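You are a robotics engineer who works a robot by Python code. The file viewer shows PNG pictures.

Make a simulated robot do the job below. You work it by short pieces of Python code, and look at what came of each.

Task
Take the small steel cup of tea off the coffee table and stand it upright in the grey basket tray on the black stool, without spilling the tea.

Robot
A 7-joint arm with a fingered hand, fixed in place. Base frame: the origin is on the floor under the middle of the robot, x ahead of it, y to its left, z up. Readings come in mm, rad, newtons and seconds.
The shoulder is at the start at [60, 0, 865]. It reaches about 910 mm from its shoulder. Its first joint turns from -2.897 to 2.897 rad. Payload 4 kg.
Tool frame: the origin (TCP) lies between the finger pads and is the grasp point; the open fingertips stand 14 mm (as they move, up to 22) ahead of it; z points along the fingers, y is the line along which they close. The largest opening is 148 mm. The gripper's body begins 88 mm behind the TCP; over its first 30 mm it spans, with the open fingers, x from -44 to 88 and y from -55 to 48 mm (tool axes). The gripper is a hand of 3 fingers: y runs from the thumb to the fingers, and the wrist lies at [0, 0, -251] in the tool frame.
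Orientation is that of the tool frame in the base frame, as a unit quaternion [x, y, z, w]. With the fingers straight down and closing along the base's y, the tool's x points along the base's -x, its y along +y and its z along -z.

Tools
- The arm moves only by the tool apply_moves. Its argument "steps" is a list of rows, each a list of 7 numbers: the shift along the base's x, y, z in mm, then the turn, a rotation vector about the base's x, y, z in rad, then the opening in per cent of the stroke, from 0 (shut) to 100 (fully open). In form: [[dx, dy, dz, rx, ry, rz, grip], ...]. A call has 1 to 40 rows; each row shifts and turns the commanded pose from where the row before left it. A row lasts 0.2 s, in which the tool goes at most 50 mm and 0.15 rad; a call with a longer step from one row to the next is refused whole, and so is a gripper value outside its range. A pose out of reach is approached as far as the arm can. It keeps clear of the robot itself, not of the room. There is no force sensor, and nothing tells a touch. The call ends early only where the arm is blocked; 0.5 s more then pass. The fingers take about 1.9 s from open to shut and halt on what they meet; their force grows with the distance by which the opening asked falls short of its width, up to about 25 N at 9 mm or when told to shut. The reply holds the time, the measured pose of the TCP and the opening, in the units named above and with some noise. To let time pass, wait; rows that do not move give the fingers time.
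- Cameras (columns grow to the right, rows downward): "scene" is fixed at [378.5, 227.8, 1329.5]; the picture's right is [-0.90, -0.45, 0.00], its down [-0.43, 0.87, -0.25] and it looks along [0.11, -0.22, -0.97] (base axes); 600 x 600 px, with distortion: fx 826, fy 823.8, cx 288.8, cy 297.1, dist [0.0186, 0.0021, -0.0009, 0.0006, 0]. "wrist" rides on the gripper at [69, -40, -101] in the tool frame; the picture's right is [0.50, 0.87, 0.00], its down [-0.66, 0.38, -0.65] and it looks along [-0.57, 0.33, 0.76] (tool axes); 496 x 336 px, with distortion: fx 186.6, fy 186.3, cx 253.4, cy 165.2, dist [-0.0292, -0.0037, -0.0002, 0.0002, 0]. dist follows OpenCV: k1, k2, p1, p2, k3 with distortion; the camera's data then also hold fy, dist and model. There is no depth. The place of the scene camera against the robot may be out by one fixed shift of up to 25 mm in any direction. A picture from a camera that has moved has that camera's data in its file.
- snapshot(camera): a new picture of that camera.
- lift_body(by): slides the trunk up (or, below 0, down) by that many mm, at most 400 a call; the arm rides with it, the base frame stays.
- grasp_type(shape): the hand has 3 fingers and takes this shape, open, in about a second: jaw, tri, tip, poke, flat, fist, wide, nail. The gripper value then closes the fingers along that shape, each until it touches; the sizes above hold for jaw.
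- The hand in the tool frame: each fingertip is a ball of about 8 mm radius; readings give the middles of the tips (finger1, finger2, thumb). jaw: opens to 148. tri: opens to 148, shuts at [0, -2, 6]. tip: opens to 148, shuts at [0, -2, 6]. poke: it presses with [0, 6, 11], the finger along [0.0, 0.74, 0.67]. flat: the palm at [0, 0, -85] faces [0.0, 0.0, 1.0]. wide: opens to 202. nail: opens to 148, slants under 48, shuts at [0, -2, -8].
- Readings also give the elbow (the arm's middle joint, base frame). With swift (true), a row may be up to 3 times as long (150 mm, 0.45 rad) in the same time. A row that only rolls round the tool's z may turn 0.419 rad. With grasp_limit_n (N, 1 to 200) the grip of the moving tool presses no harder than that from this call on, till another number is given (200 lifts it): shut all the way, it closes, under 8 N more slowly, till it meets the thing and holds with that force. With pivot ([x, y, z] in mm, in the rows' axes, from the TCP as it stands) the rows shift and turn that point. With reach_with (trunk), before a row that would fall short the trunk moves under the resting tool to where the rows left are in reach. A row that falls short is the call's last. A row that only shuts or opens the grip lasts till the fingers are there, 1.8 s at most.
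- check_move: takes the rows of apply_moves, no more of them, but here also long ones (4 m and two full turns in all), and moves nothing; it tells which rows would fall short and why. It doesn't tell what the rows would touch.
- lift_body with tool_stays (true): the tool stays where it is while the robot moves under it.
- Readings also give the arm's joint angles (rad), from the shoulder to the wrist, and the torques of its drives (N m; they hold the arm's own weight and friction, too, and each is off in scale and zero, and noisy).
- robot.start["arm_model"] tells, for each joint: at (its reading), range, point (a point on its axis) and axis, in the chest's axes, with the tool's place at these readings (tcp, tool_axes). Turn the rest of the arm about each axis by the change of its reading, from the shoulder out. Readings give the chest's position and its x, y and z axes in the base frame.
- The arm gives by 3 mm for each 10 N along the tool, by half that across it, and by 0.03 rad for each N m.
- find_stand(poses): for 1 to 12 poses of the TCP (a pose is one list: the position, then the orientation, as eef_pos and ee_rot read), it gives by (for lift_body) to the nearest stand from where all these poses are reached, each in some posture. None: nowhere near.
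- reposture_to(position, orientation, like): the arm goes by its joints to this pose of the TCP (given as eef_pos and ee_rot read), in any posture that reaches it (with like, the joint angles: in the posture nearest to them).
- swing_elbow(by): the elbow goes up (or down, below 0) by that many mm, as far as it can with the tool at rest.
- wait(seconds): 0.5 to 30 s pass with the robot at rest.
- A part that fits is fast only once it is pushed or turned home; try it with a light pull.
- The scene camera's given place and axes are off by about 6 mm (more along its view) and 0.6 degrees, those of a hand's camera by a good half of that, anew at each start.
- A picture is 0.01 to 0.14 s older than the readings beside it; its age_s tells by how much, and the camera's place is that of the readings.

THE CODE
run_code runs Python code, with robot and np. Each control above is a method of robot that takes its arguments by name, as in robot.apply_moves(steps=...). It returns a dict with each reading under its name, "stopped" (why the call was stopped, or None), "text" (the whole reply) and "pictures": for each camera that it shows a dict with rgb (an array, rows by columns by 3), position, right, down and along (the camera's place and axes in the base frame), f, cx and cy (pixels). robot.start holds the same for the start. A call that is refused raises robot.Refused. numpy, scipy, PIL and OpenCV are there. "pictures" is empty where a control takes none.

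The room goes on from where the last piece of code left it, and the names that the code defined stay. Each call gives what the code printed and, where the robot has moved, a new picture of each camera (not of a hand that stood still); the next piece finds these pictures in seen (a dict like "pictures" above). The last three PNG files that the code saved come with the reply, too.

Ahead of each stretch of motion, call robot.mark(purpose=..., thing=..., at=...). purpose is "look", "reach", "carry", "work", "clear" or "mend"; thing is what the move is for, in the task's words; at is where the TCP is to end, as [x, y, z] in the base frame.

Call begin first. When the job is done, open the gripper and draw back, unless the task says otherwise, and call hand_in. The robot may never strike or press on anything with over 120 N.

Request:
begin()

```text
The code runs in /workdir/runs/start0.
time: 0.0
eef_pos: [314.1, 300.3, 739.8]
ee_rot: [0.0, 1.0, 0.0, 0.0]
gripper_width: 147.9
shape: jaw
fingertips: [[70.7, 40.8, 5.9], [-71.5, 41.4, 6.2], [-0.2, -83.2, 6.2]]
joint angles: [-0.742, 0.281, 0.143, 2.018, -0.052, 0.846, -0.658]
joint torques: [0.43, -11.61, 0.77, -6.23, 0.03, 0.0, -0.18]
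elbow: [148.1, 89.2, 1178.7]
trunk travel left (down, up): [-300.0, 290.0]
chest position: [0.3, -0.1, 863.8]
chest axes: [[1.0, 0.0, 0.0], [0.0, 1.0, -0.0001], [0.0, 0.0001, 1.0]]
at 0 s; pictures: scene, wrist
```

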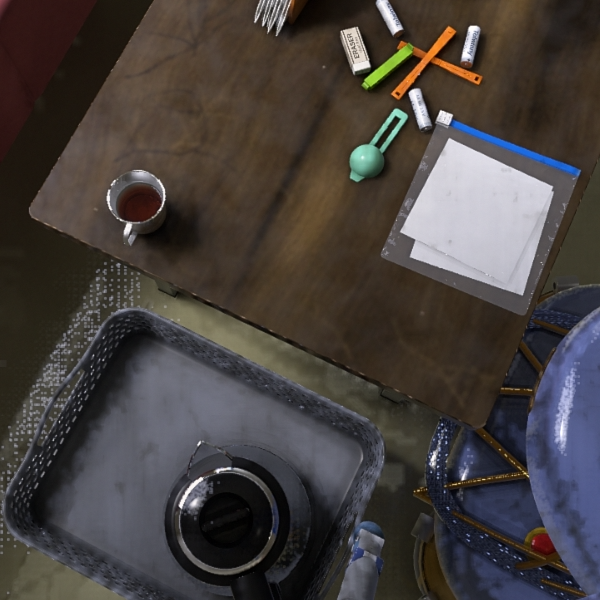

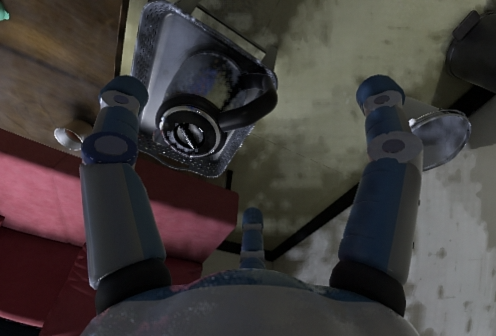

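```python
import cv2, json
from PIL import Image
s=robot.start
for k,v in s.items():
    if k!='pictures': print(k, v)
for c,p in s['pictures'].items():
    print(c,{k:(v if k!='rgb' else v.shape) for k,v in p.items()})
sc=s['pictures']['scene']['rgb']; wr=s['pictures']['wrist']['rgb']
Image.fromarray(sc).resize((1500,1500),Image.LANCZOS).save('a.png')
Image.fromarray(sc[150:270,80:200]).resize((1080,1080),Image.BICUBIC).save('b.png')
Image.fromarray(wr).resize((1488,1008),Image.LANCZOS).save('c.png')
```

```text
stopped None
text time: 0.0
eef_pos: [314.1, 300.3, 739.8]
ee_rot: [0.0, 1.0, 0.0, 0.0]
gripper_width: 147.9
shape: jaw
fingertips: [[70.7, 40.8, 5.9], [-71.5, 41.4, 6.2], [-0.2, -83.2, 6.2]]
joint angles: [-0.742, 0.281, 0.143, 2.018, -0.052, 0.846, -0.658]
joint torques: [0.43, -11.61, 0.77, -6.23, 0.03, 0.0, -0.18]
elbow: [148.1, 89.2, 1178.7]
trunk travel left (down, up): [-300.0, 290.0]
chest position: [0.3, -0.1, 863.8]
chest axes: [[1.0, 0.0, 0.0], [0.0, 1.0, -0.0001], [0.0, 0.0001, 1.0]]
time 0.0
eef_pos [314.1, 300.3, 739.8]
ee_rot [0.0, 1.0, 0.0, 0.0]
gripper_width 147.9
shape jaw
fingertips [[70.7, 40.8, 5.9], [-71.5, 41.4, 6.2], [-0.2, -83.2, 6.2]]
joint angles [-0.742, 0.281, 0.143, 2.018, -0.052, 0.846, -0.658]
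joint torques [0.43, -11.61, 0.77, -6.23, 0.03, 0.0, -0.18]
elbow [148.1, 89.2, 1178.7]
trunk travel left (down, up) [-300.0, 290.0]
chest position [0.3, -0.1, 863.8]
chest axes [[1.0, 0.0, 0.0], [0.0, 1.0, -0.0001], [0.0, 0.0001, 1.0]]
arm_model {'at': [-0.74124, 0.28187, 0.14242, 2.01725, -0.05253, 0.84579, -0.65781], 'range': [[-2.86234, 2.86234], [-1.46608, 2.05949], [-2.56563, 2.56563], [0.03491, 2.56563], [-2.86234, 2.86234], [-2.00713, 2.00713], [-3.00197, 3.00197]], 'point': [[60.0, -0.1, -161.7], [60.0, -0.1, 0.2], [80.7, 18.8, 97.2], [151.1, 90.3, 313.5], [214.8, 169.6, 272.2], [315.5, 299.9, 126.4], [315.5, 299.9, 56.4]], 'axis': [[0.0, 0.0001, -1.0], [-0.6752, 0.7377, 0.0001], [0.2052, 0.1877, 0.9606], [-0.7689, 0.6382, 0.0395], [0.4577, 0.5925, -0.6629], [-0.7913, 0.6115, 0.0002], [0.0, 0.0003, -1.0]], 'slides': [False, False, False, False, False, False, False], 'tcp': [315.5, 299.9, -124.3], 'tool_axes': [[-1.0, 0.0001, 0.0], [0.0001, 1.0, 0.0003], [0.0, 0.0003, -1.0]]}
scene {'position': array([ 378.5,  227.8, 1329.5]), 'right': array([-0.8955, -0.445 ,  0.    ]), 'down': array([-0.4313,  0.868 , -0.2461]), 'along': array([ 0.1095, -0.2204, -0.9692]), 'f': 826.0, 'cx': 288.8, 'cy': 297.1, 'fy': 823.8, 'dist': array([ 0.0186,  0.0021, -0.0009,  0.0006,  0.    ]), 'model': 'radial', 'age_s': 0.03, 'rgb': (600, 600, 3)}
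wrist {'position': array([246.3, 260.3, 840.8]), 'right': array([-5.008e-01,  8.656e-01, -8.000e-04]), 'down': array([0.6555, 0.3799, 0.6527]), 'along': array([ 0.5652,  0.3264, -0.7577]), 'f': 186.6, 'cx': 253.4, 'cy': 165.2, 'fy': 186.3, 'dist': array([-0.0292, -0.0037, -0.0002,  0.0002,  0.    ]), 'model': 'radial', 'age_s': 0.041, 'rgb': (336, 496, 3)}
at 0 s; pictures: a.png, b.png, c.png
```

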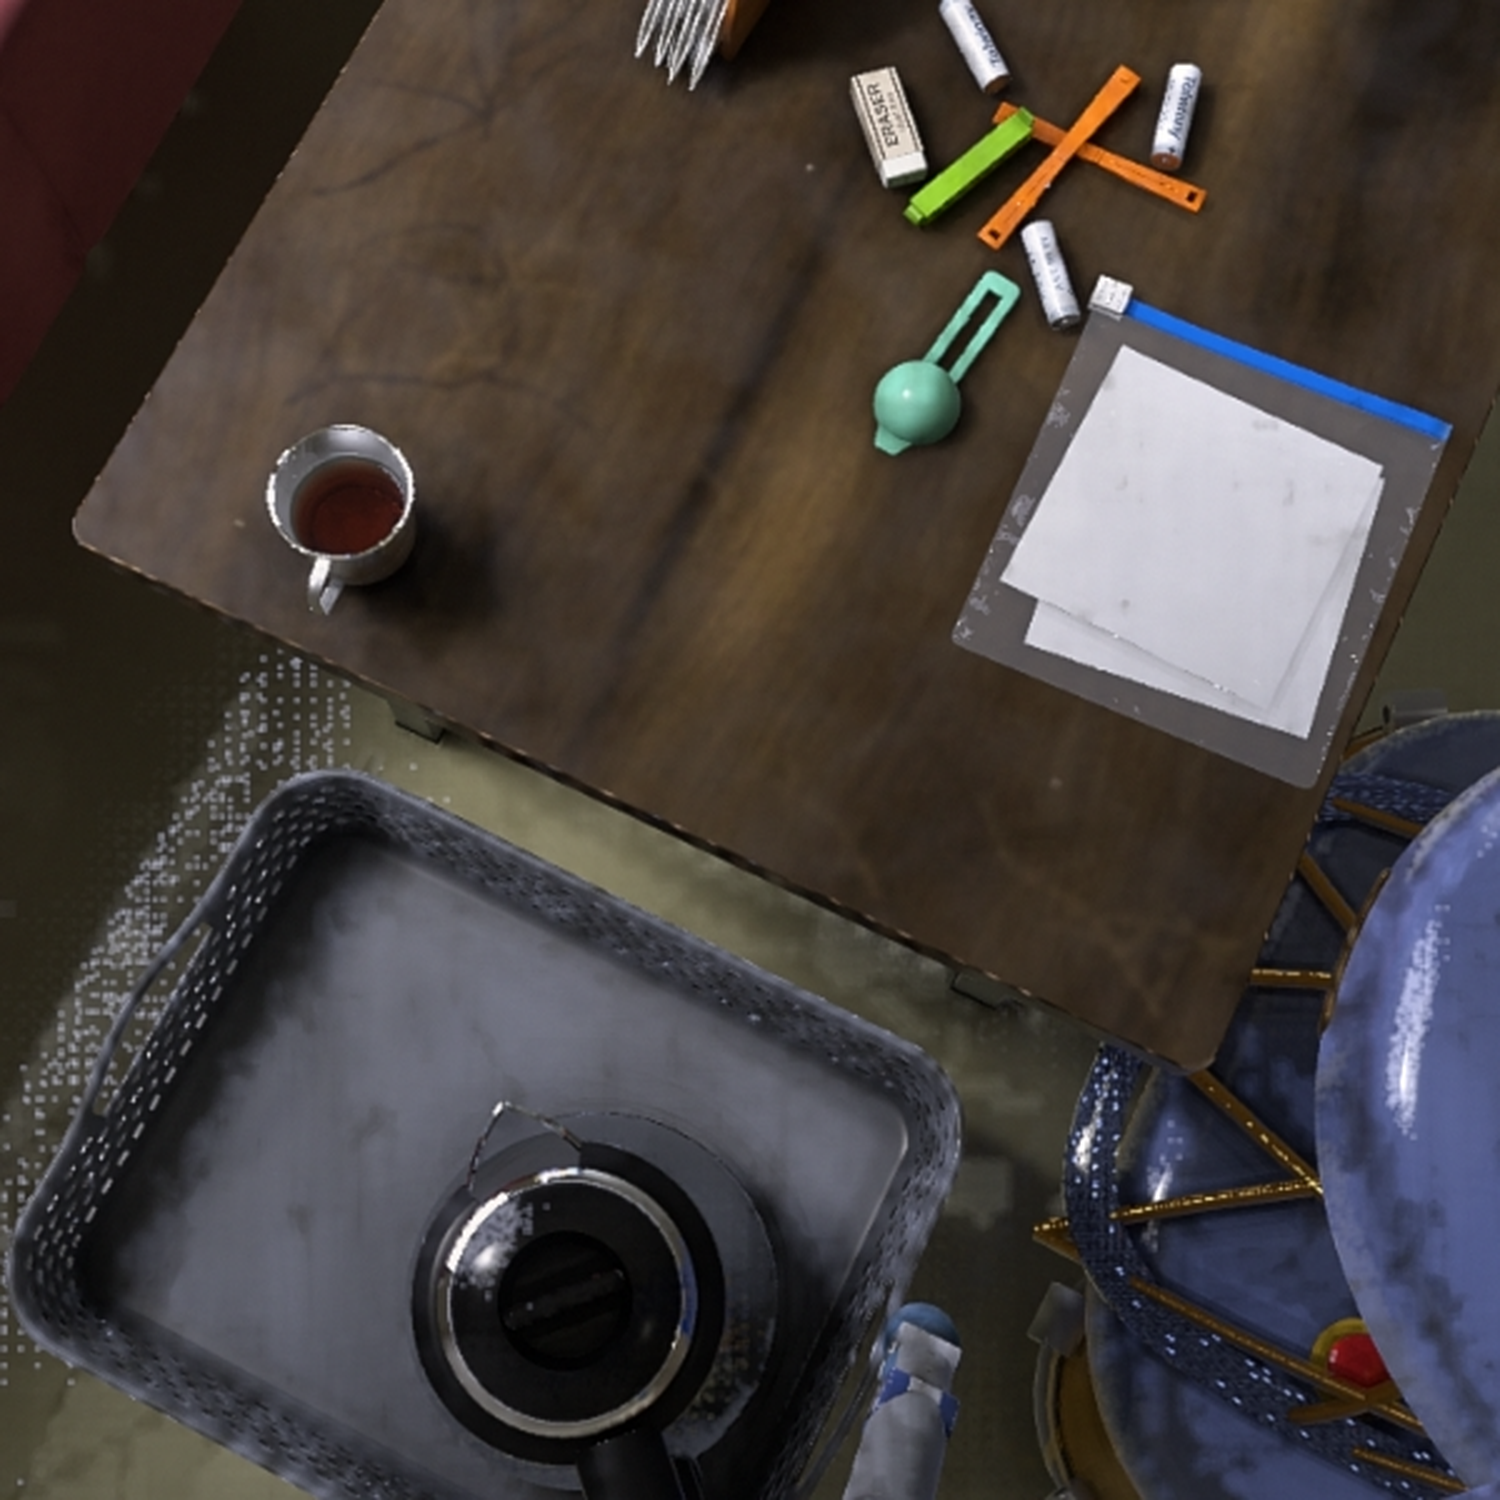

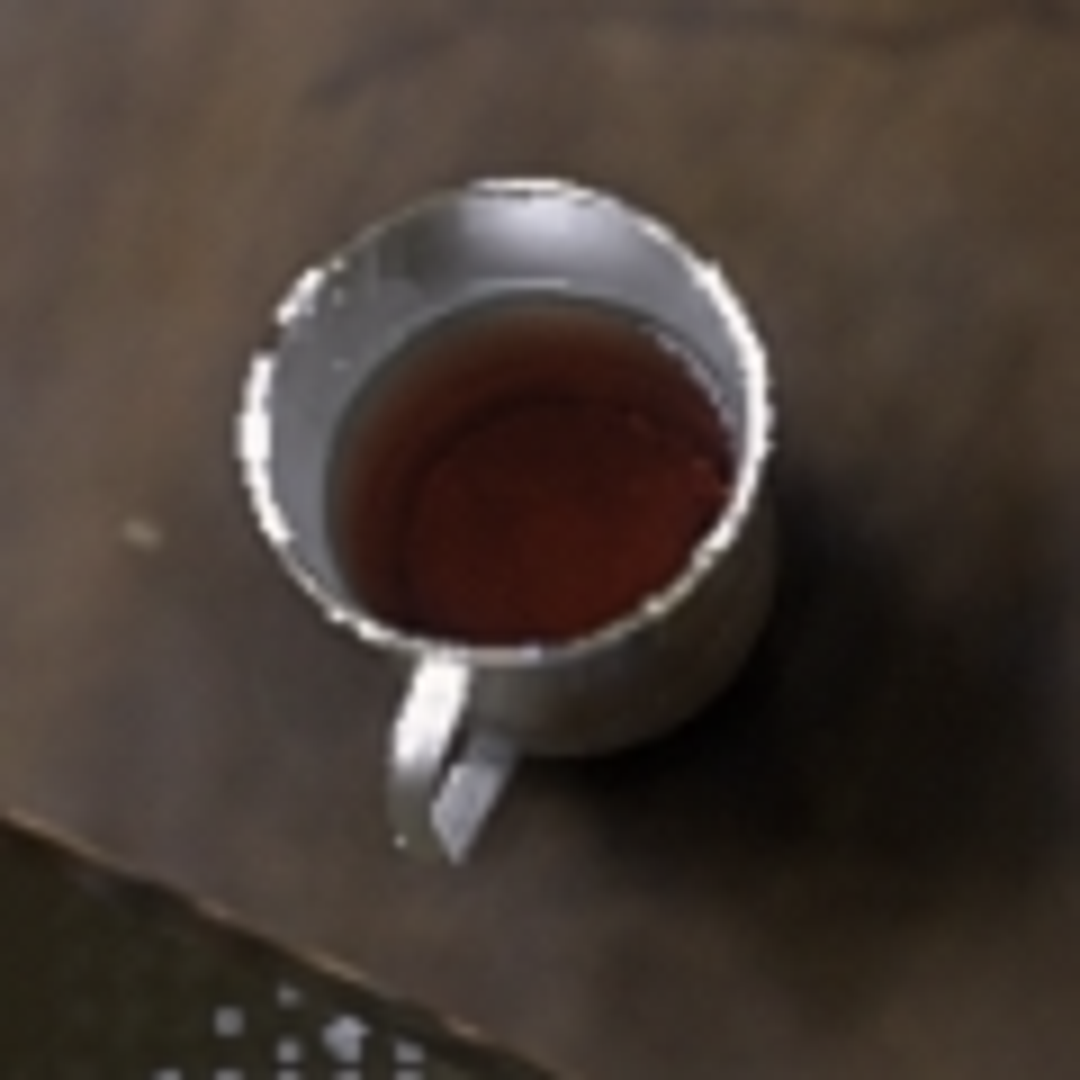

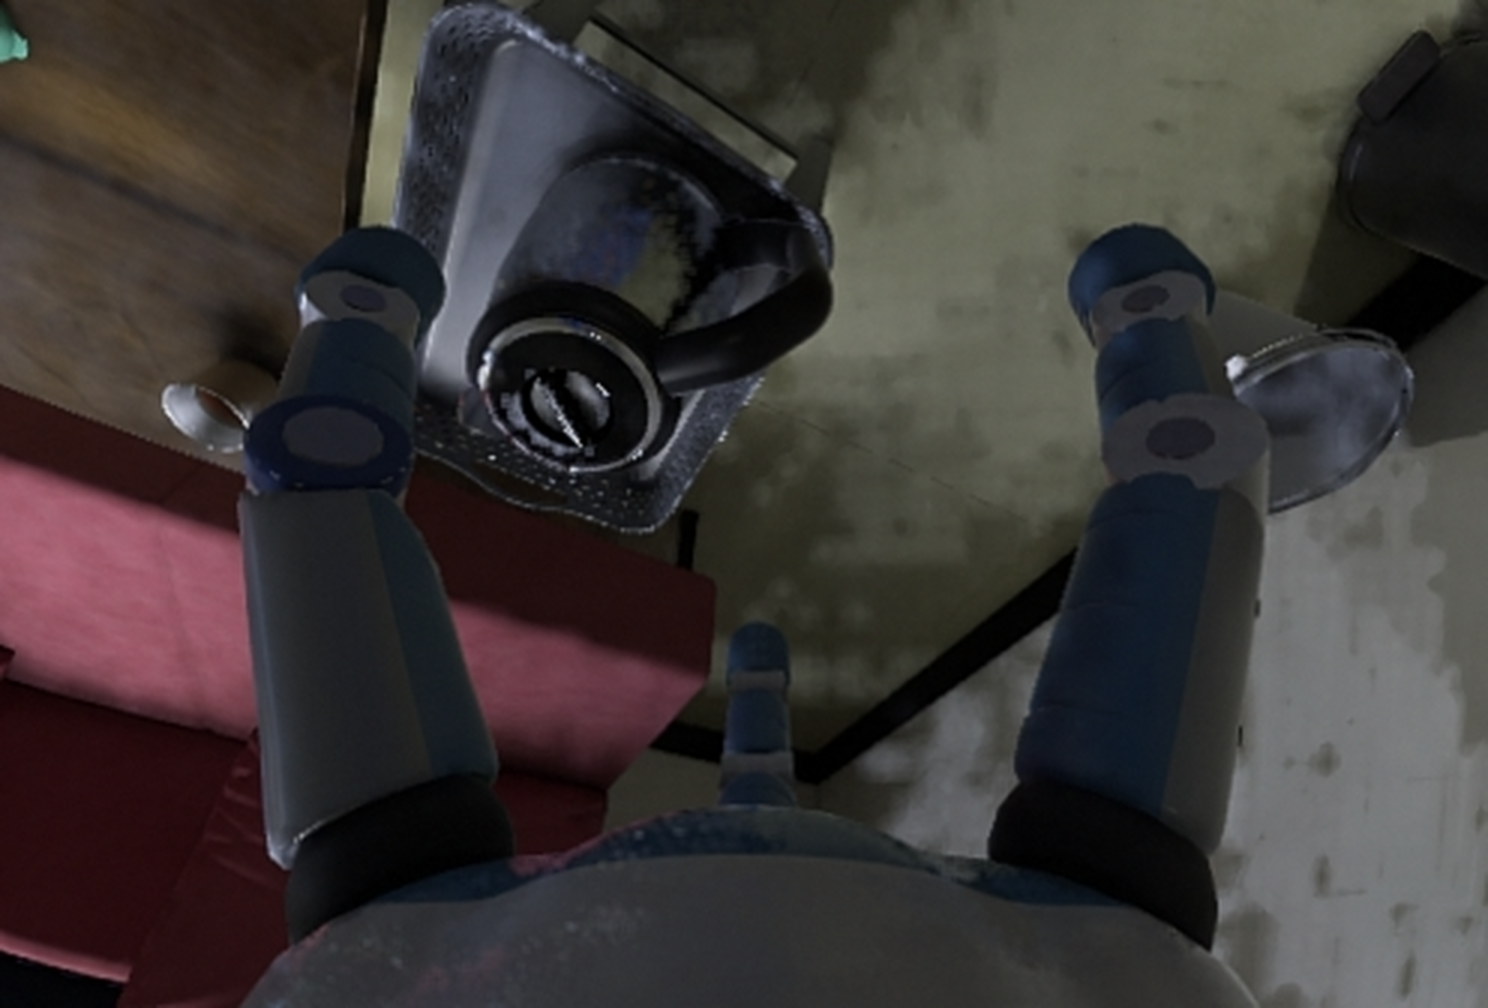

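```python
from scipy.spatial.transform import Rotation as Rot
from scipy.optimize import least_squares
np.set_printoptions(precision=2,suppress=True,linewidth=150)
def K(p): return np.array([[p['f'],0,p['cx']],[0,p['fy'],p['cy']],[0,0,1.]])
def Rm(p): return np.array([p['right'],p['down'],p['along']])
def ray(p,uv):
    x=cv2.undistortPointsIter(np.array([[uv]],float),K(p),np.array(p['dist'],float),None,None,(3,100,1e-9))[0,0]
    d=Rm(p).T@np.array([x[0],x[1],1]); return np.array(p['position'],float),d/np.linalg.norm(d)
def proj(p,P):
    P=np.atleast_2d(np.array(P,float)); Q=(P-p['position'])@Rm(p).T
    return cv2.projectPoints(Q,np.zeros(3),np.zeros(3),K(p),np.array(p['dist'],float))[0][:,0]
def onz(p,uv,z):
    o,d=ray(p,uv); return o+d*(z-o[2])/d[2]
def tri(*obs):
    A=np.zeros((3,3));b=np.zeros(3);rs=[]
    for p,uv in obs:
        o,d=ray(p,uv);M=np.eye(3)-np.outer(d,d);A+=M;b+=M@o;rs.append((o,M))
    X=np.linalg.solve(A,b); return X,[np.linalg.norm(M@(X-o)) for o,M in rs]
S0=s['pictures']['scene'];W0=s['pictures']['wrist']
def t2b(r,P): return np.array(r['eef_pos'])+Rot.from_quat(r['ee_rot']).apply(P)
for t in s['fingertips']:
    P=t2b(s,t); print(t,P,proj(S0,P),proj(W0,P))
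def crop(p,x0,y0,x1,y1,k,name,gam=1.0,pts=None):
    im=p['rgb'][y0:y1,x0:x1].astype(float)/255
    im=(im**gam*255).astype(np.uint8)
    im=cv2.resize(im,None,fx=k,fy=k,interpolation=cv2.INTER_CUBIC)
    if pts is not None:
        for q in pts:
            cv2.circle(im,(int(round((q[0]-x0+.5)*k-.5)),int(round((q[1]-y0+.5)*k-.5))),2,(0,255,0),-1)
    Image.fromarray(im).save(name)
print('cup rim',tri((S0,(135.7,196.3)),(W0,(68,138.5))))
print('kettle',tri((S0,(226,519.6)),(W0,(188.5,135))))
print('spoon tip',tri((S0,(354,180)),(W0,(8,17))))
crop(W0,30,0,290,190,6,'a.png',0.7)
crop(W0,45,105,105,165,16,'b.png',0.7)
crop(S0,0,290,420,600,3,'c.png',0.7)
```

```text
[70.7, 40.8, 5.9] [243.4 341.1 733.9] [[398.02 764.15]] [[377.22  94.32]]
[-71.5, 41.4, 6.2] [385.6 341.7 733.6] [[203.48 659.05]] [[254.19 217.27]]
[-0.2, -83.2, 6.2] [314.3 217.1 733.6] [[378.73 534.71]] [[129.72  92.83]]
cup rim (array([674.16,  -1.48, 472.62]), [np.float64(7.540860166460707), np.float64(7.5408601664607655)])
kettle (array([420.54, 255.55, 604.57]), [np.float64(5.689020386768345), np.float64(5.689020386768306)])
spoon tip (array([ 471.41, -141.32,  426.94]), [np.float64(4.93255818283866), np.float64(4.932558182838651)])
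at 0 s; pictures: a.png, b.png, c.png
```

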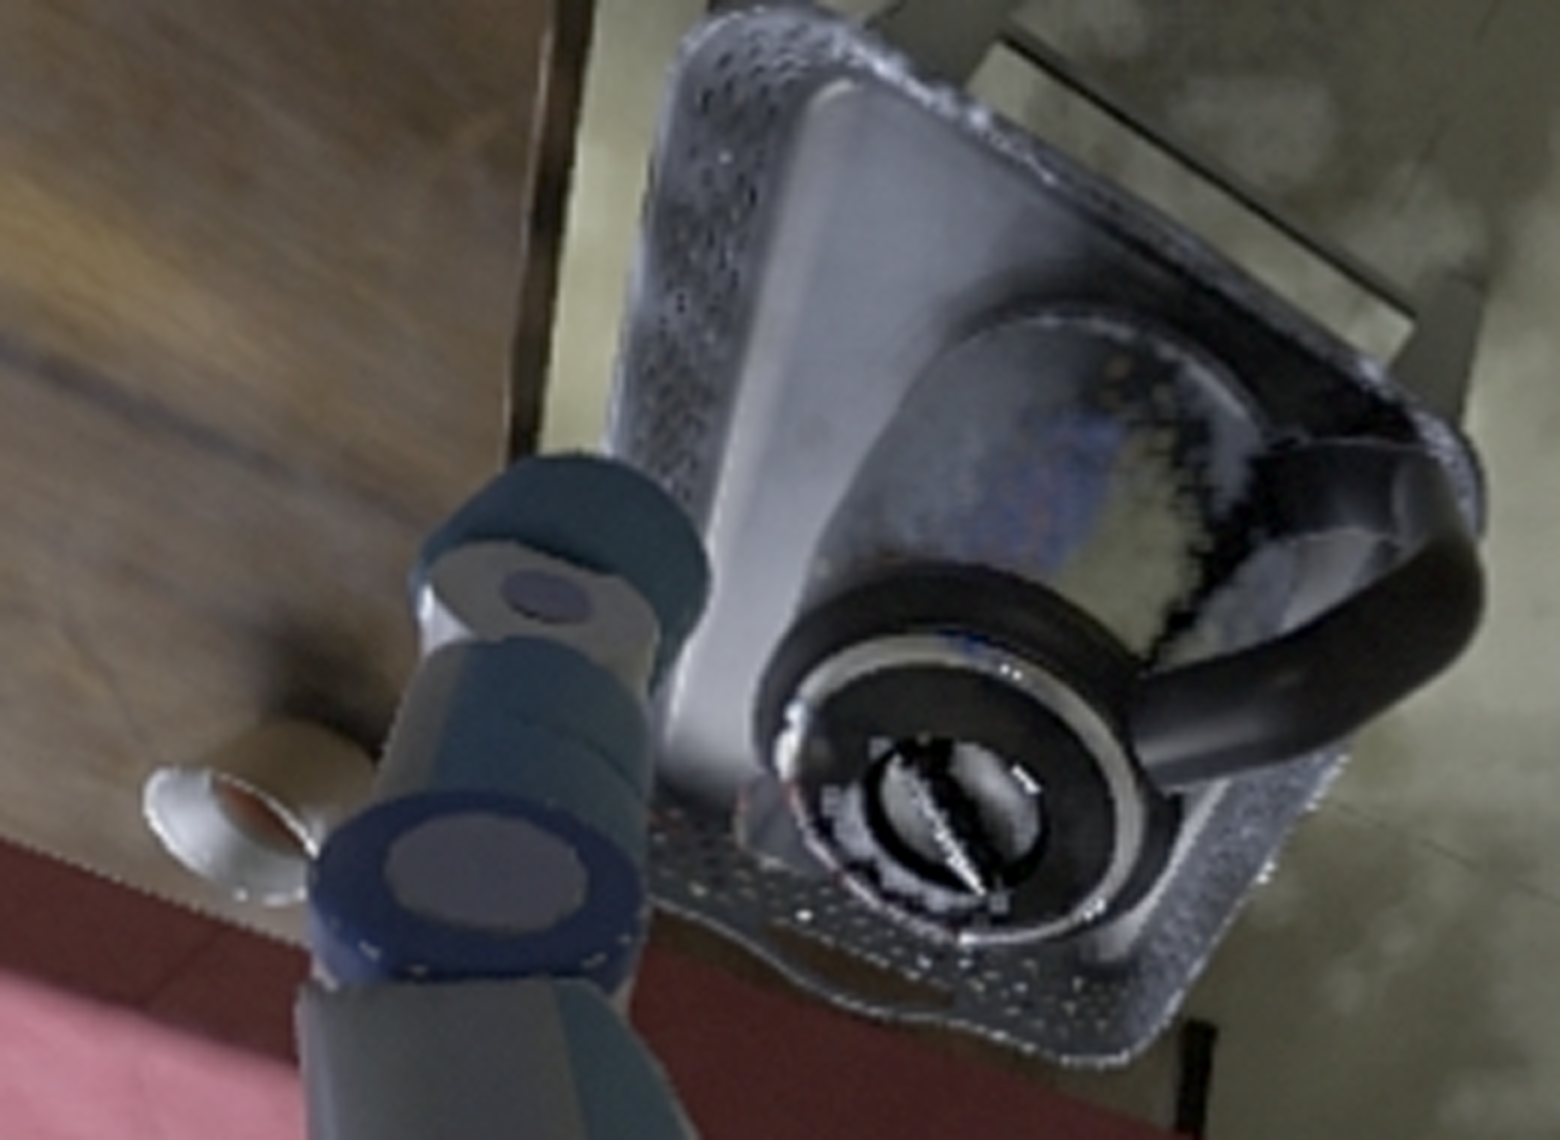

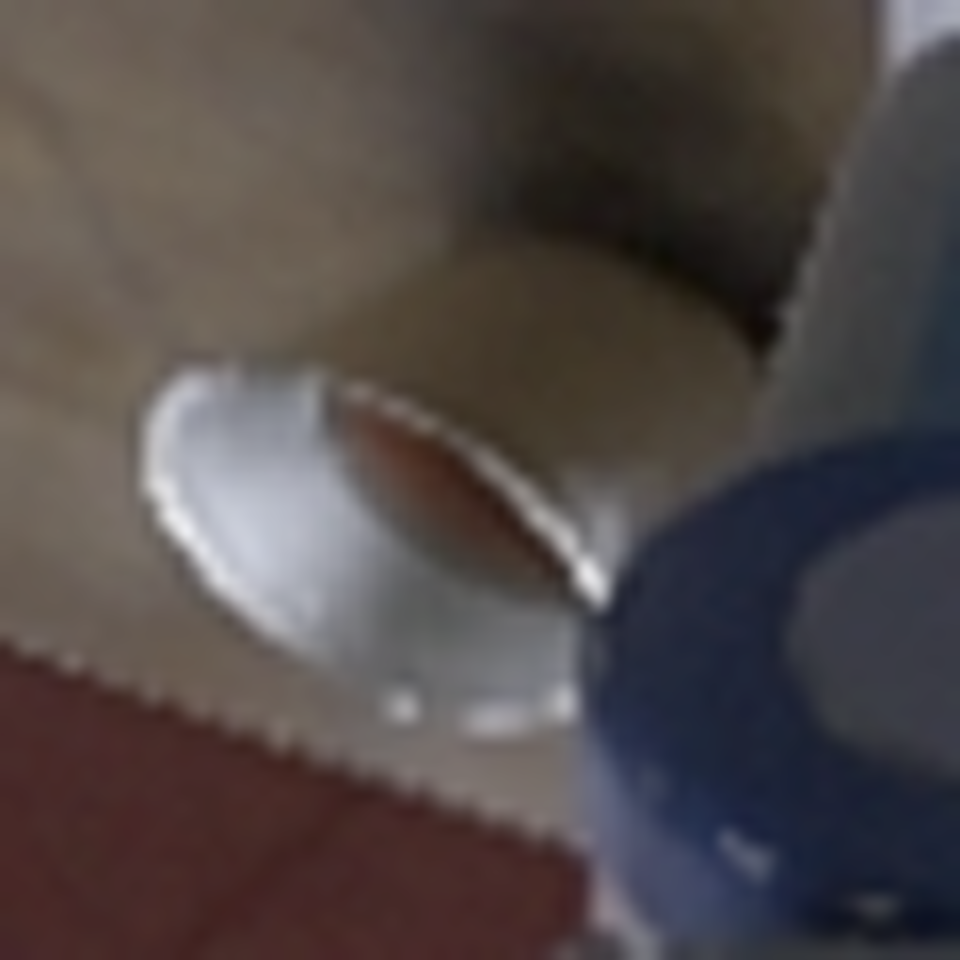

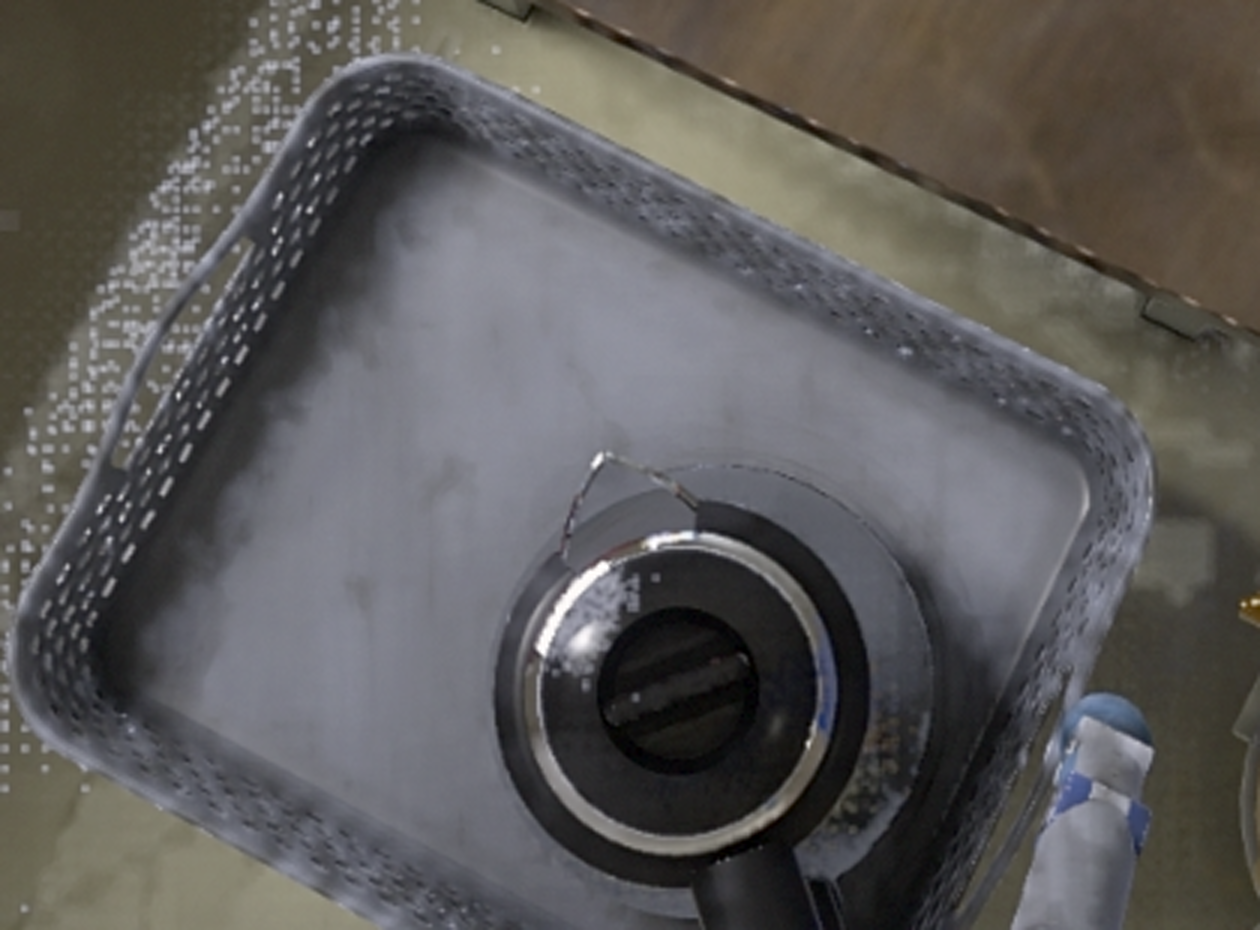

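```python
def c2p(pts,x0,y0,k): return [((x+.5)/k-.5+x0,(y+.5)/k-.5+y0) for x,y in pts]
rimS=c2p([(520,185),(640,222),(710,275),(757,400),(745,490),(710,550),(655,607),(520,655),(375,630),(275,530),(252,430),(300,295),(400,215)],80,150,9)
rimW=c2p([(195,380),(155,450),(170,510),(225,585),(310,660),(402,708),(490,720),(565,705),(595,585),(540,520),(480,460),(400,405),(330,380)],45,105,16)
for z in (460,470,480,490):
    for p,pts in ((S0,rimS),(W0,rimW)):
        P=np.array([onz(p,q,z) for q in pts])[:,:2]
        f=least_squares(lambda a:np.linalg.norm(P-a[:2],axis=1)-a[2],[*P.mean(0),30]);print(z,f.x,np.std(f.fun).round(2))
print('handle',[onz(S0,q,z) for q,z in zip(c2p([(440,670),(415,760),(420,850)],80,150,9),(470,470,455))])
def ortho(p,z,x0,x1,y0,y1,k=2,gam=.7):
    # picture: up = +x, left = +y
    xs=np.arange(x1,x0,-1/k);ys=np.arange(y1,y0,-1/k)
    X,Y=np.meshgrid(xs,ys,indexing='ij');P=np.stack([X,Y,np.full_like(X,z)],-1).reshape(-1,3)
    Q=(P-p['position'])@Rm(p).T
    x=Q[:,0]/Q[:,2];y=Q[:,1]/Q[:,2];r2=x*x+y*y;k1,k2,p1,p2,k3=p['dist']
    a=1+k1*r2+k2*r2*r2
    u=p['f']*(x*a+2*p1*x*y+p2*(r2+2*x*x))+p['cx'];v=p['fy']*(y*a+p1*(r2+2*y*y)+2*p2*x*y)+p['cy']
    bad=(Q[:,2]<1)|(r2>4);u[bad]=-9;v[bad]=-9
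    im=cv2.remap(p['rgb'],u.reshape(X.shape).astype('f4'),v.reshape(X.shape).astype('f4'),cv2.INTER_CUBIC)
    im=((im/255.)**gam*255).astype(np.uint8).copy()
    for x in range(int(np.ceil(x0/50)*50),int(x1),50):
        cv2.line(im,(0,int((x1-x)*k)),(im.shape[1],int((x1-x)*k)),(0,160,0),1);cv2.putText(im,str(x),(2,int((x1-x)*k)-2),0,.5,(255,255,0))
    for y in range(int(np.ceil(y0/50)*50),int(y1),50):
        cv2.line(im,(int((y1-y)*k),0),(int((y1-y)*k),im.shape[0]),(0,160,0),1);cv2.putText(im,str(y),(int((y1-y)*k)+2,14),0,.5,(255,255,0))
    return im
Image.fromarray(np.hstack([ortho(p,480,280,780,-60,400,1.6) for p in (S0,W0)])).save('a.png')
Image.fromarray(np.hstack([ortho(p,415,280,780,-60,400,1.6) for p in (S0,W0)])).save('b.png')
print(robot.check_move(steps=[[360,-300,-170,0,0,0,75],[0,0,-125,0,0,0,75],[0,0,120,0,0,0,75],[-90,190,0,0,0,0,75],[0,0,-140,0,0,0,75]])['text'])
```

```text
460 [682.22   1.87  31.29] 0.2
460 [687.04 -16.64  32.12] 0.77
470 [678.73   4.47  30.93] 0.2
470 [675.46  -9.37  31.28] 0.74
480 [675.24   7.07  30.57] 0.2
480 [663.89  -2.1   30.43] 0.72
490 [671.74   9.67  30.21] 0.2
490 [652.31   5.18  29.59] 0.7
handle [array([670.14,  36.38, 470.  ]), array([667.22,  47.86, 470.  ]), array([666.  ,  54.67, 455.  ])]
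every row is in reach
fingertips at the last pose, as now bent (base frame): [[514.0, 231.0, 419.0], [656.0, 231.0, 419.0], [585.0, 108.0, 419.0]]
at 0 s; pictures: scene, wrist, a.png, b.png
```

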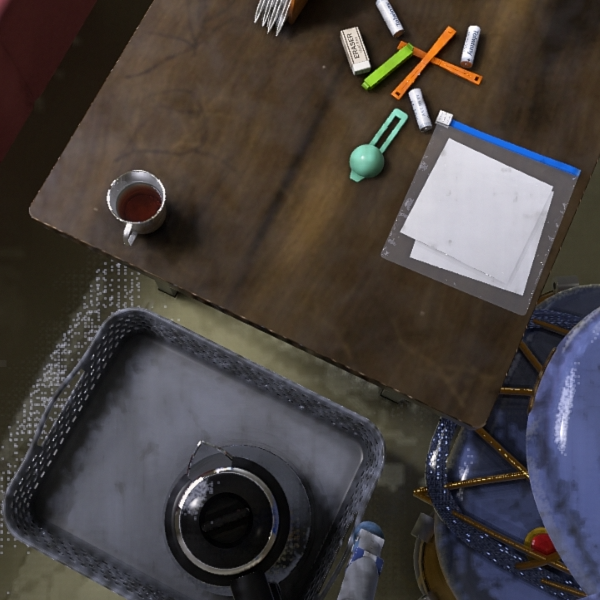

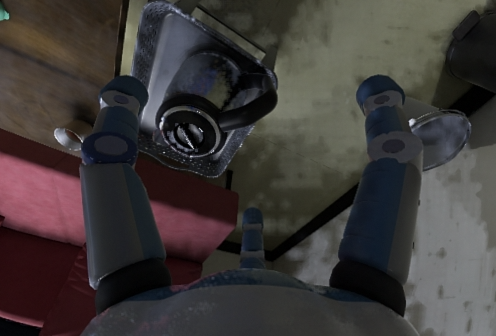

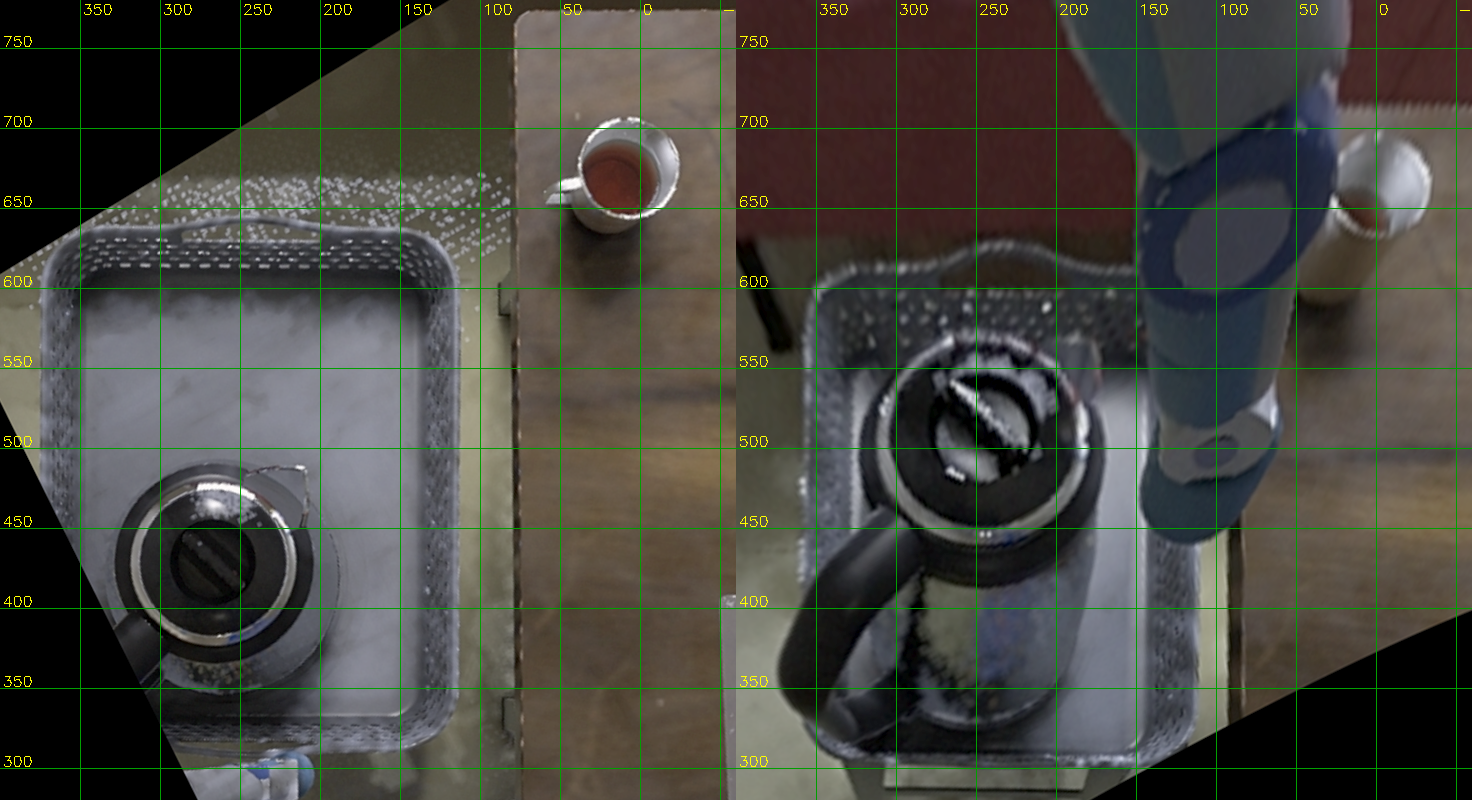

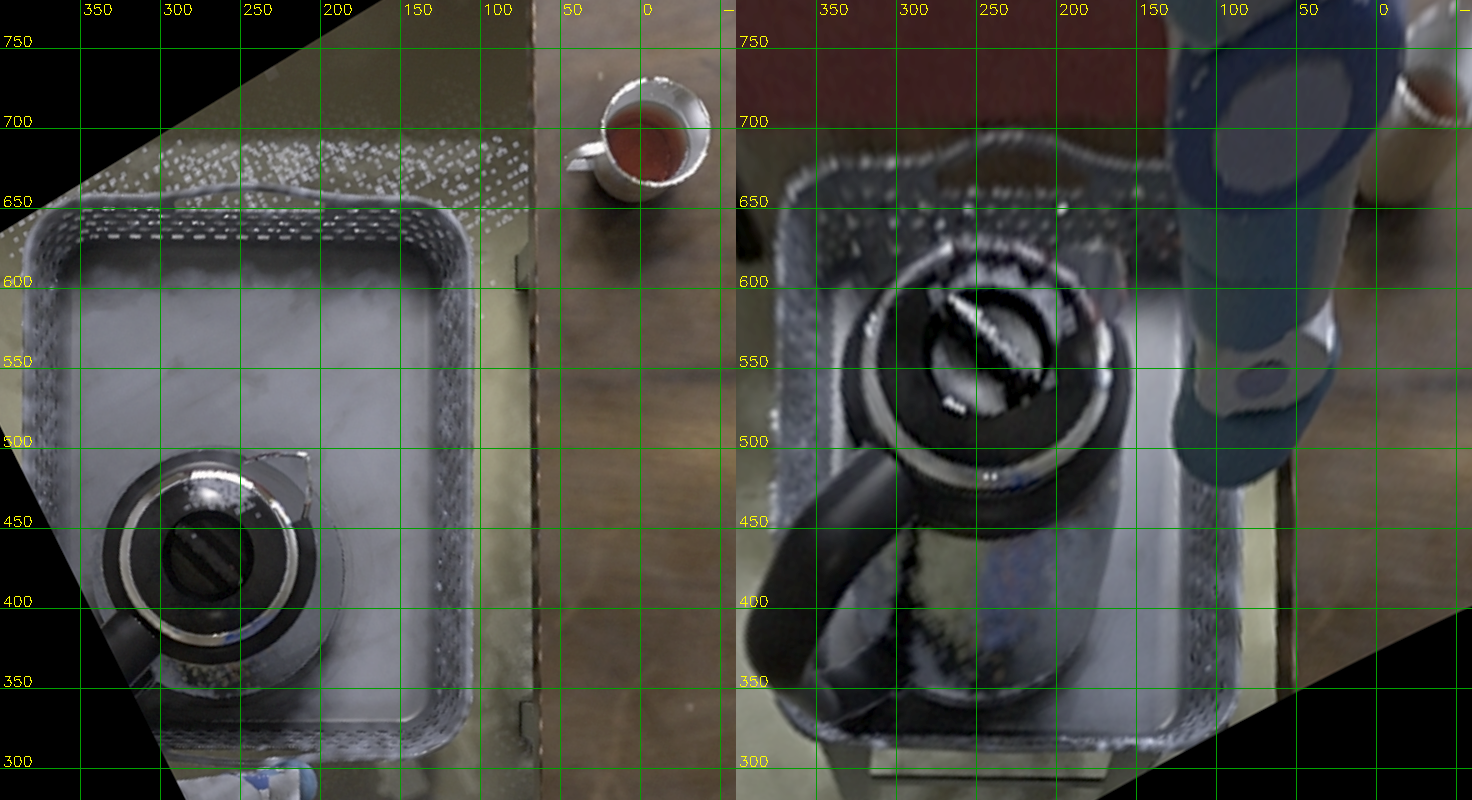

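```python
R0=Rot.from_quat([0,1,0,0])
cmd={'p':np.array([314.1,300.3,739.8]),'yaw':0.0,'g':100.0}
def bez(C,t):
    C=[np.array(c,float) for c in C]
    while len(C)>1: C=[(1-t)*a+t*b for a,b in zip(C[:-1],C[1:])]
    return C[0]
def rows_for(path,n,yaw=None,g=None,prof='cos'):
    path=np.array(path); L=np.r_[0,np.cumsum(np.linalg.norm(np.diff(path,axis=0),axis=1))]
    u=np.arange(n+1)/n
    sv=(1-np.cos(np.pi*u))/2 if prof=='cos' else 10*u**3-15*u**4+6*u**5
    P=np.stack([np.interp(sv*L[-1],L,path[:,i]) for i in range(3)],1)
    yaw=cmd['yaw'] if yaw is None else yaw; g=cmd['g'] if g is None else g
    Y=cmd['yaw']+(yaw-cmd['yaw'])*sv; G=cmd['g']+(g-cmd['g'])*sv
    return [[*map(float,P[i+1]-P[i]),0.,0.,float(Y[i+1]-Y[i]),float(G[i+1])] for i in range(n)]
def run(rows,**kw):
    r=robot.apply_moves(steps=rows,**kw)
    a=np.array(rows); cmd['p']=cmd['p']+a[:,:3].sum(0); cmd['yaw']+=a[:,5].sum(); cmd['g']=a[-1,6]
    print(r['text']); print('cmd',cmd); return r
tgt=[668,-2,548]
path=[bez([cmd['p'],[650,13,745],tgt],t) for t in np.linspace(0,1,200)]
rows=rows_for(path,19,yaw=np.radians(10),g=75)
print(np.abs(np.linalg.norm(np.array(rows)[:,:3],axis=1)).max())
robot.mark(purpose='reach',thing='small steel cup of tea',at=[668,-2,445])
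r1=run(rows)
```

```text
45.19579102374809
time: 4.2
eef_pos: [669.6, -3.0, 549.4]
ee_rot: [-0.086, 0.996, -0.001, 0.001]
gripper_width: 109.8
shape: jaw
fingertips: [[55.2, 32.5, 5.2], [-55.4, 31.4, 6.4], [0.0, -64.0, 5.6]]
joint angles: [0.031, 1.18, 0.056, 1.019, -0.065, 0.944, -1.714]
joint torques: [0.24, -21.25, 0.67, -6.54, -0.07, -0.09, -0.13]
elbow: [385.6, -8.0, 959.2]
joints allow a turn about the tool's z of: [5.236, -1.571]
trunk travel left (down, up): [-300.0, 290.0]
chest position: [0.4, -0.1, 863.8]
chest axes: [[1.0, 0.0, -0.0001], [0.0, 1.0, -0.0001], [0.0001, 0.0001, 1.0]]
cmd {'p': array([668.,  -2., 548.]), 'yaw': np.float64(0.17453292519943295), 'g': np.float64(75.0)}
at 4 s; pictures: scene, wrist
```

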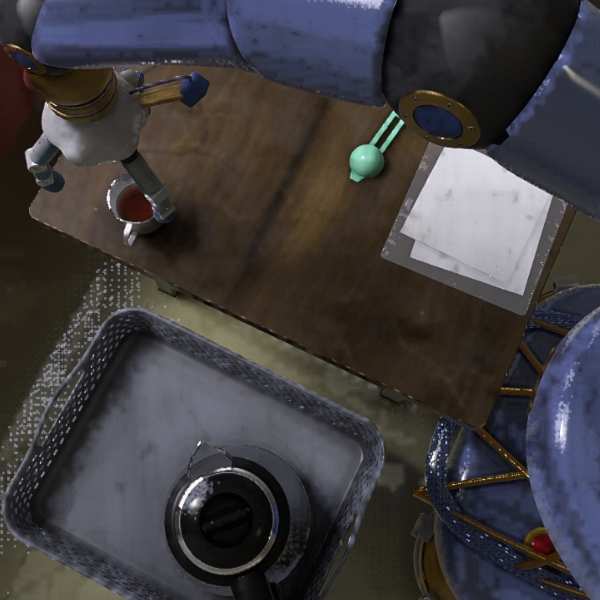

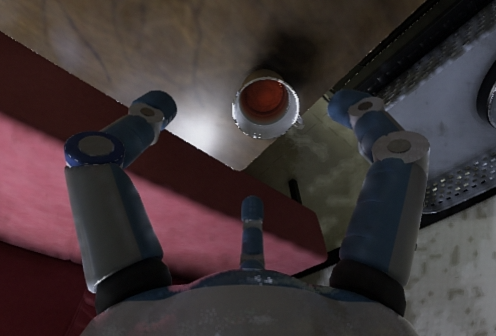

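```python
S1=seen['scene'];W1=seen['wrist']
print({k:v for k,v in W1.items() if k!='rgb'})
tp=np.array([t2b(r1,t) for t in r1['fingertips']]);print(tp,proj(S1,tp),proj(W1,tp))
crop(W1,215,50,325,180,9,'a.png',0.7)
crop(S1,10,60,220,260,5,'b.png',0.7,proj(S1,tp))
crop(W1,310,0,496,240,5,'c.png',0.55)
```

```text
{'position': array([606.2, -52.9, 649.5]), 'right': array([-0.64,  0.77, -0.  ]), 'down': array([0.58, 0.48, 0.65]), 'along': array([ 0.5 ,  0.42, -0.76]), 'f': 186.6, 'cx': 253.4, 'cy': 165.2, 'fy': 186.3, 'dist': array([-0.03, -0.  , -0.  ,  0.  ,  0.  ]), 'model': 'radial', 'age_s': 0.036}
[[609.66  19.55 544.03]
 [718.81  37.42 543.03]
 [680.58 -66.06 543.94]] [[175.31 210.78]
 [ 72.51 180.86]
 [154.27 112.62]] [[342.3  112.73]
 [250.95 207.43]
 [158.62 112.29]]
at 4 s; pictures: a.png, b.png, c.png
```

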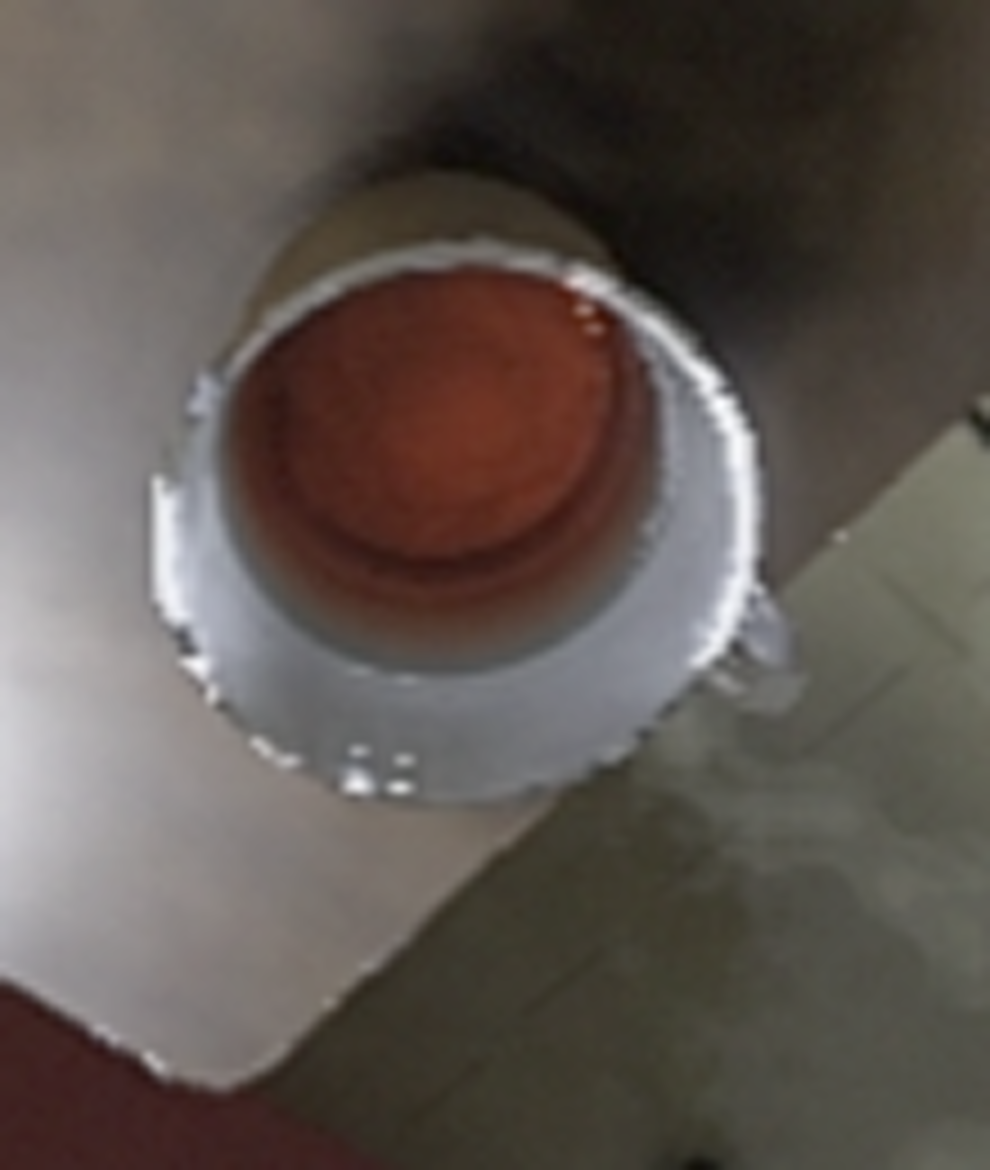

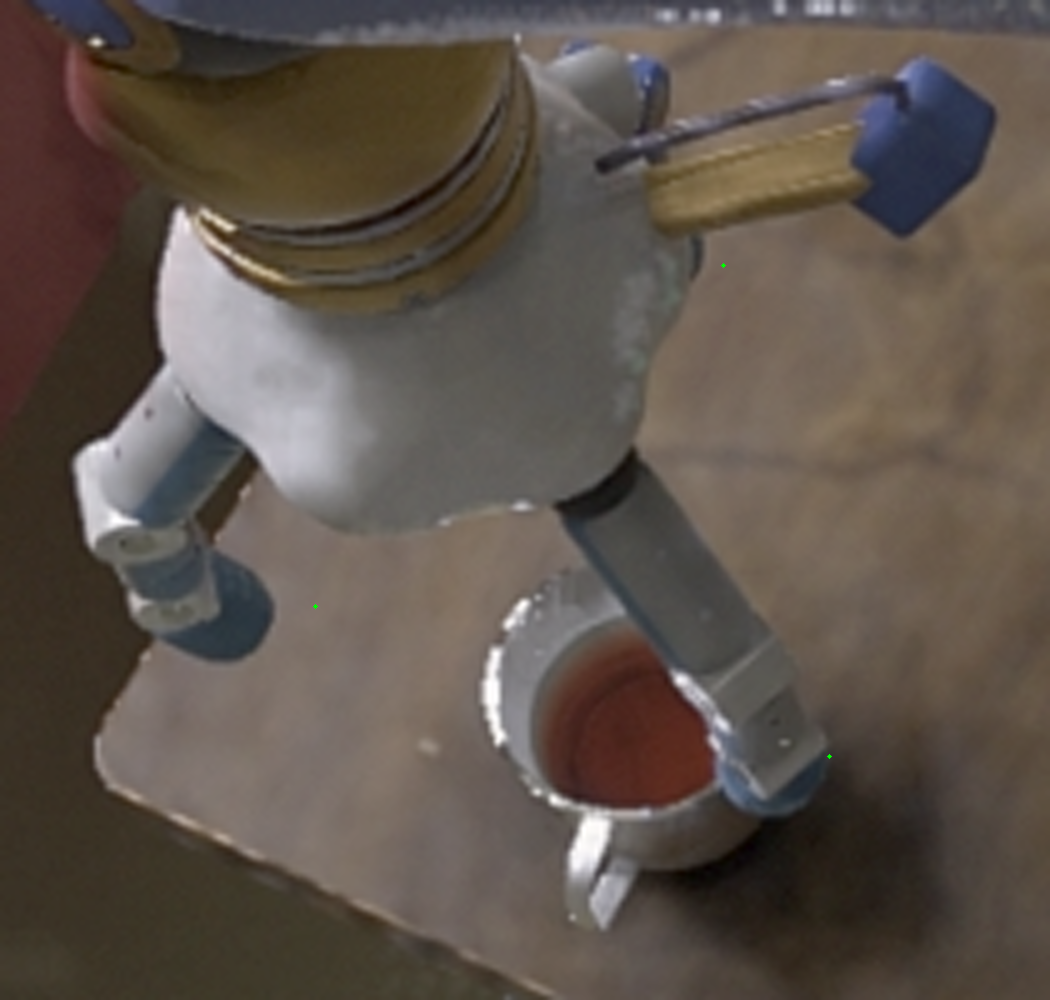

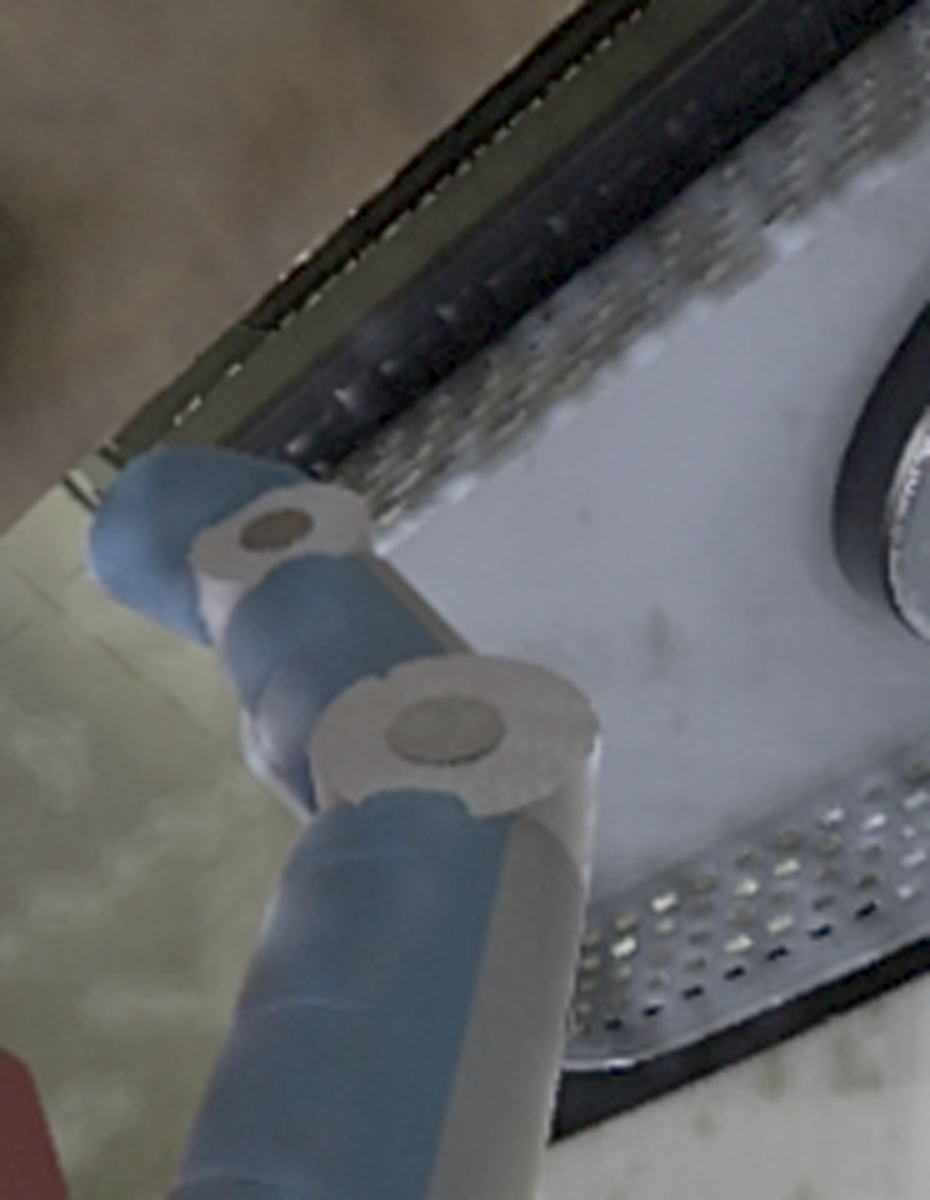

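```python
def avg(cam,n=6):
    ps=[robot.snapshot(camera=cam)['pictures'][cam] for _ in range(n)]
    p=dict(ps[0]);p['rgb']=np.mean([q['rgb'].astype(float) for q in ps],0).round().astype(np.uint8)
    p['position']=np.mean([q['position'] for q in ps],0)
    for k in ('right','down','along'):
        v=np.mean([q[k] for q in ps],0);p[k]=v/np.linalg.norm(v)
    print(cam,np.std([q['position'] for q in ps],0))
    return p
W1a=avg('wrist');S1a=avg('scene')
print(W1a['position'],W1['position'])
def enh(p,x0,y0,x1,y1,k,name,gain=10):
    g=p['rgb'].astype('f4').mean(2)
    h=cv2.GaussianBlur(g,(0,0),0.8)-cv2.GaussianBlur(g,(0,0),7)
    im=np.clip(128+gain*h,0,255).astype(np.uint8)[y0:y1,x0:x1]
    Image.fromarray(cv2.resize(im,None,fx=k,fy=k,interpolation=cv2.INTER_CUBIC)).save(name)
enh(W1a,370,20,496,200,6,'a.png',14)
enh(S1a,30,330,330,590,4,'b.png',14)
crop(W1a,370,0,496,240,5,'c.png',0.55)
```

```text
wrist [0. 0. 0.]
scene [0. 0. 0.]
[606.2 -52.9 649.5] [606.2 -52.9 649.5]
at 4 s; pictures: a.png, b.png, c.png
```

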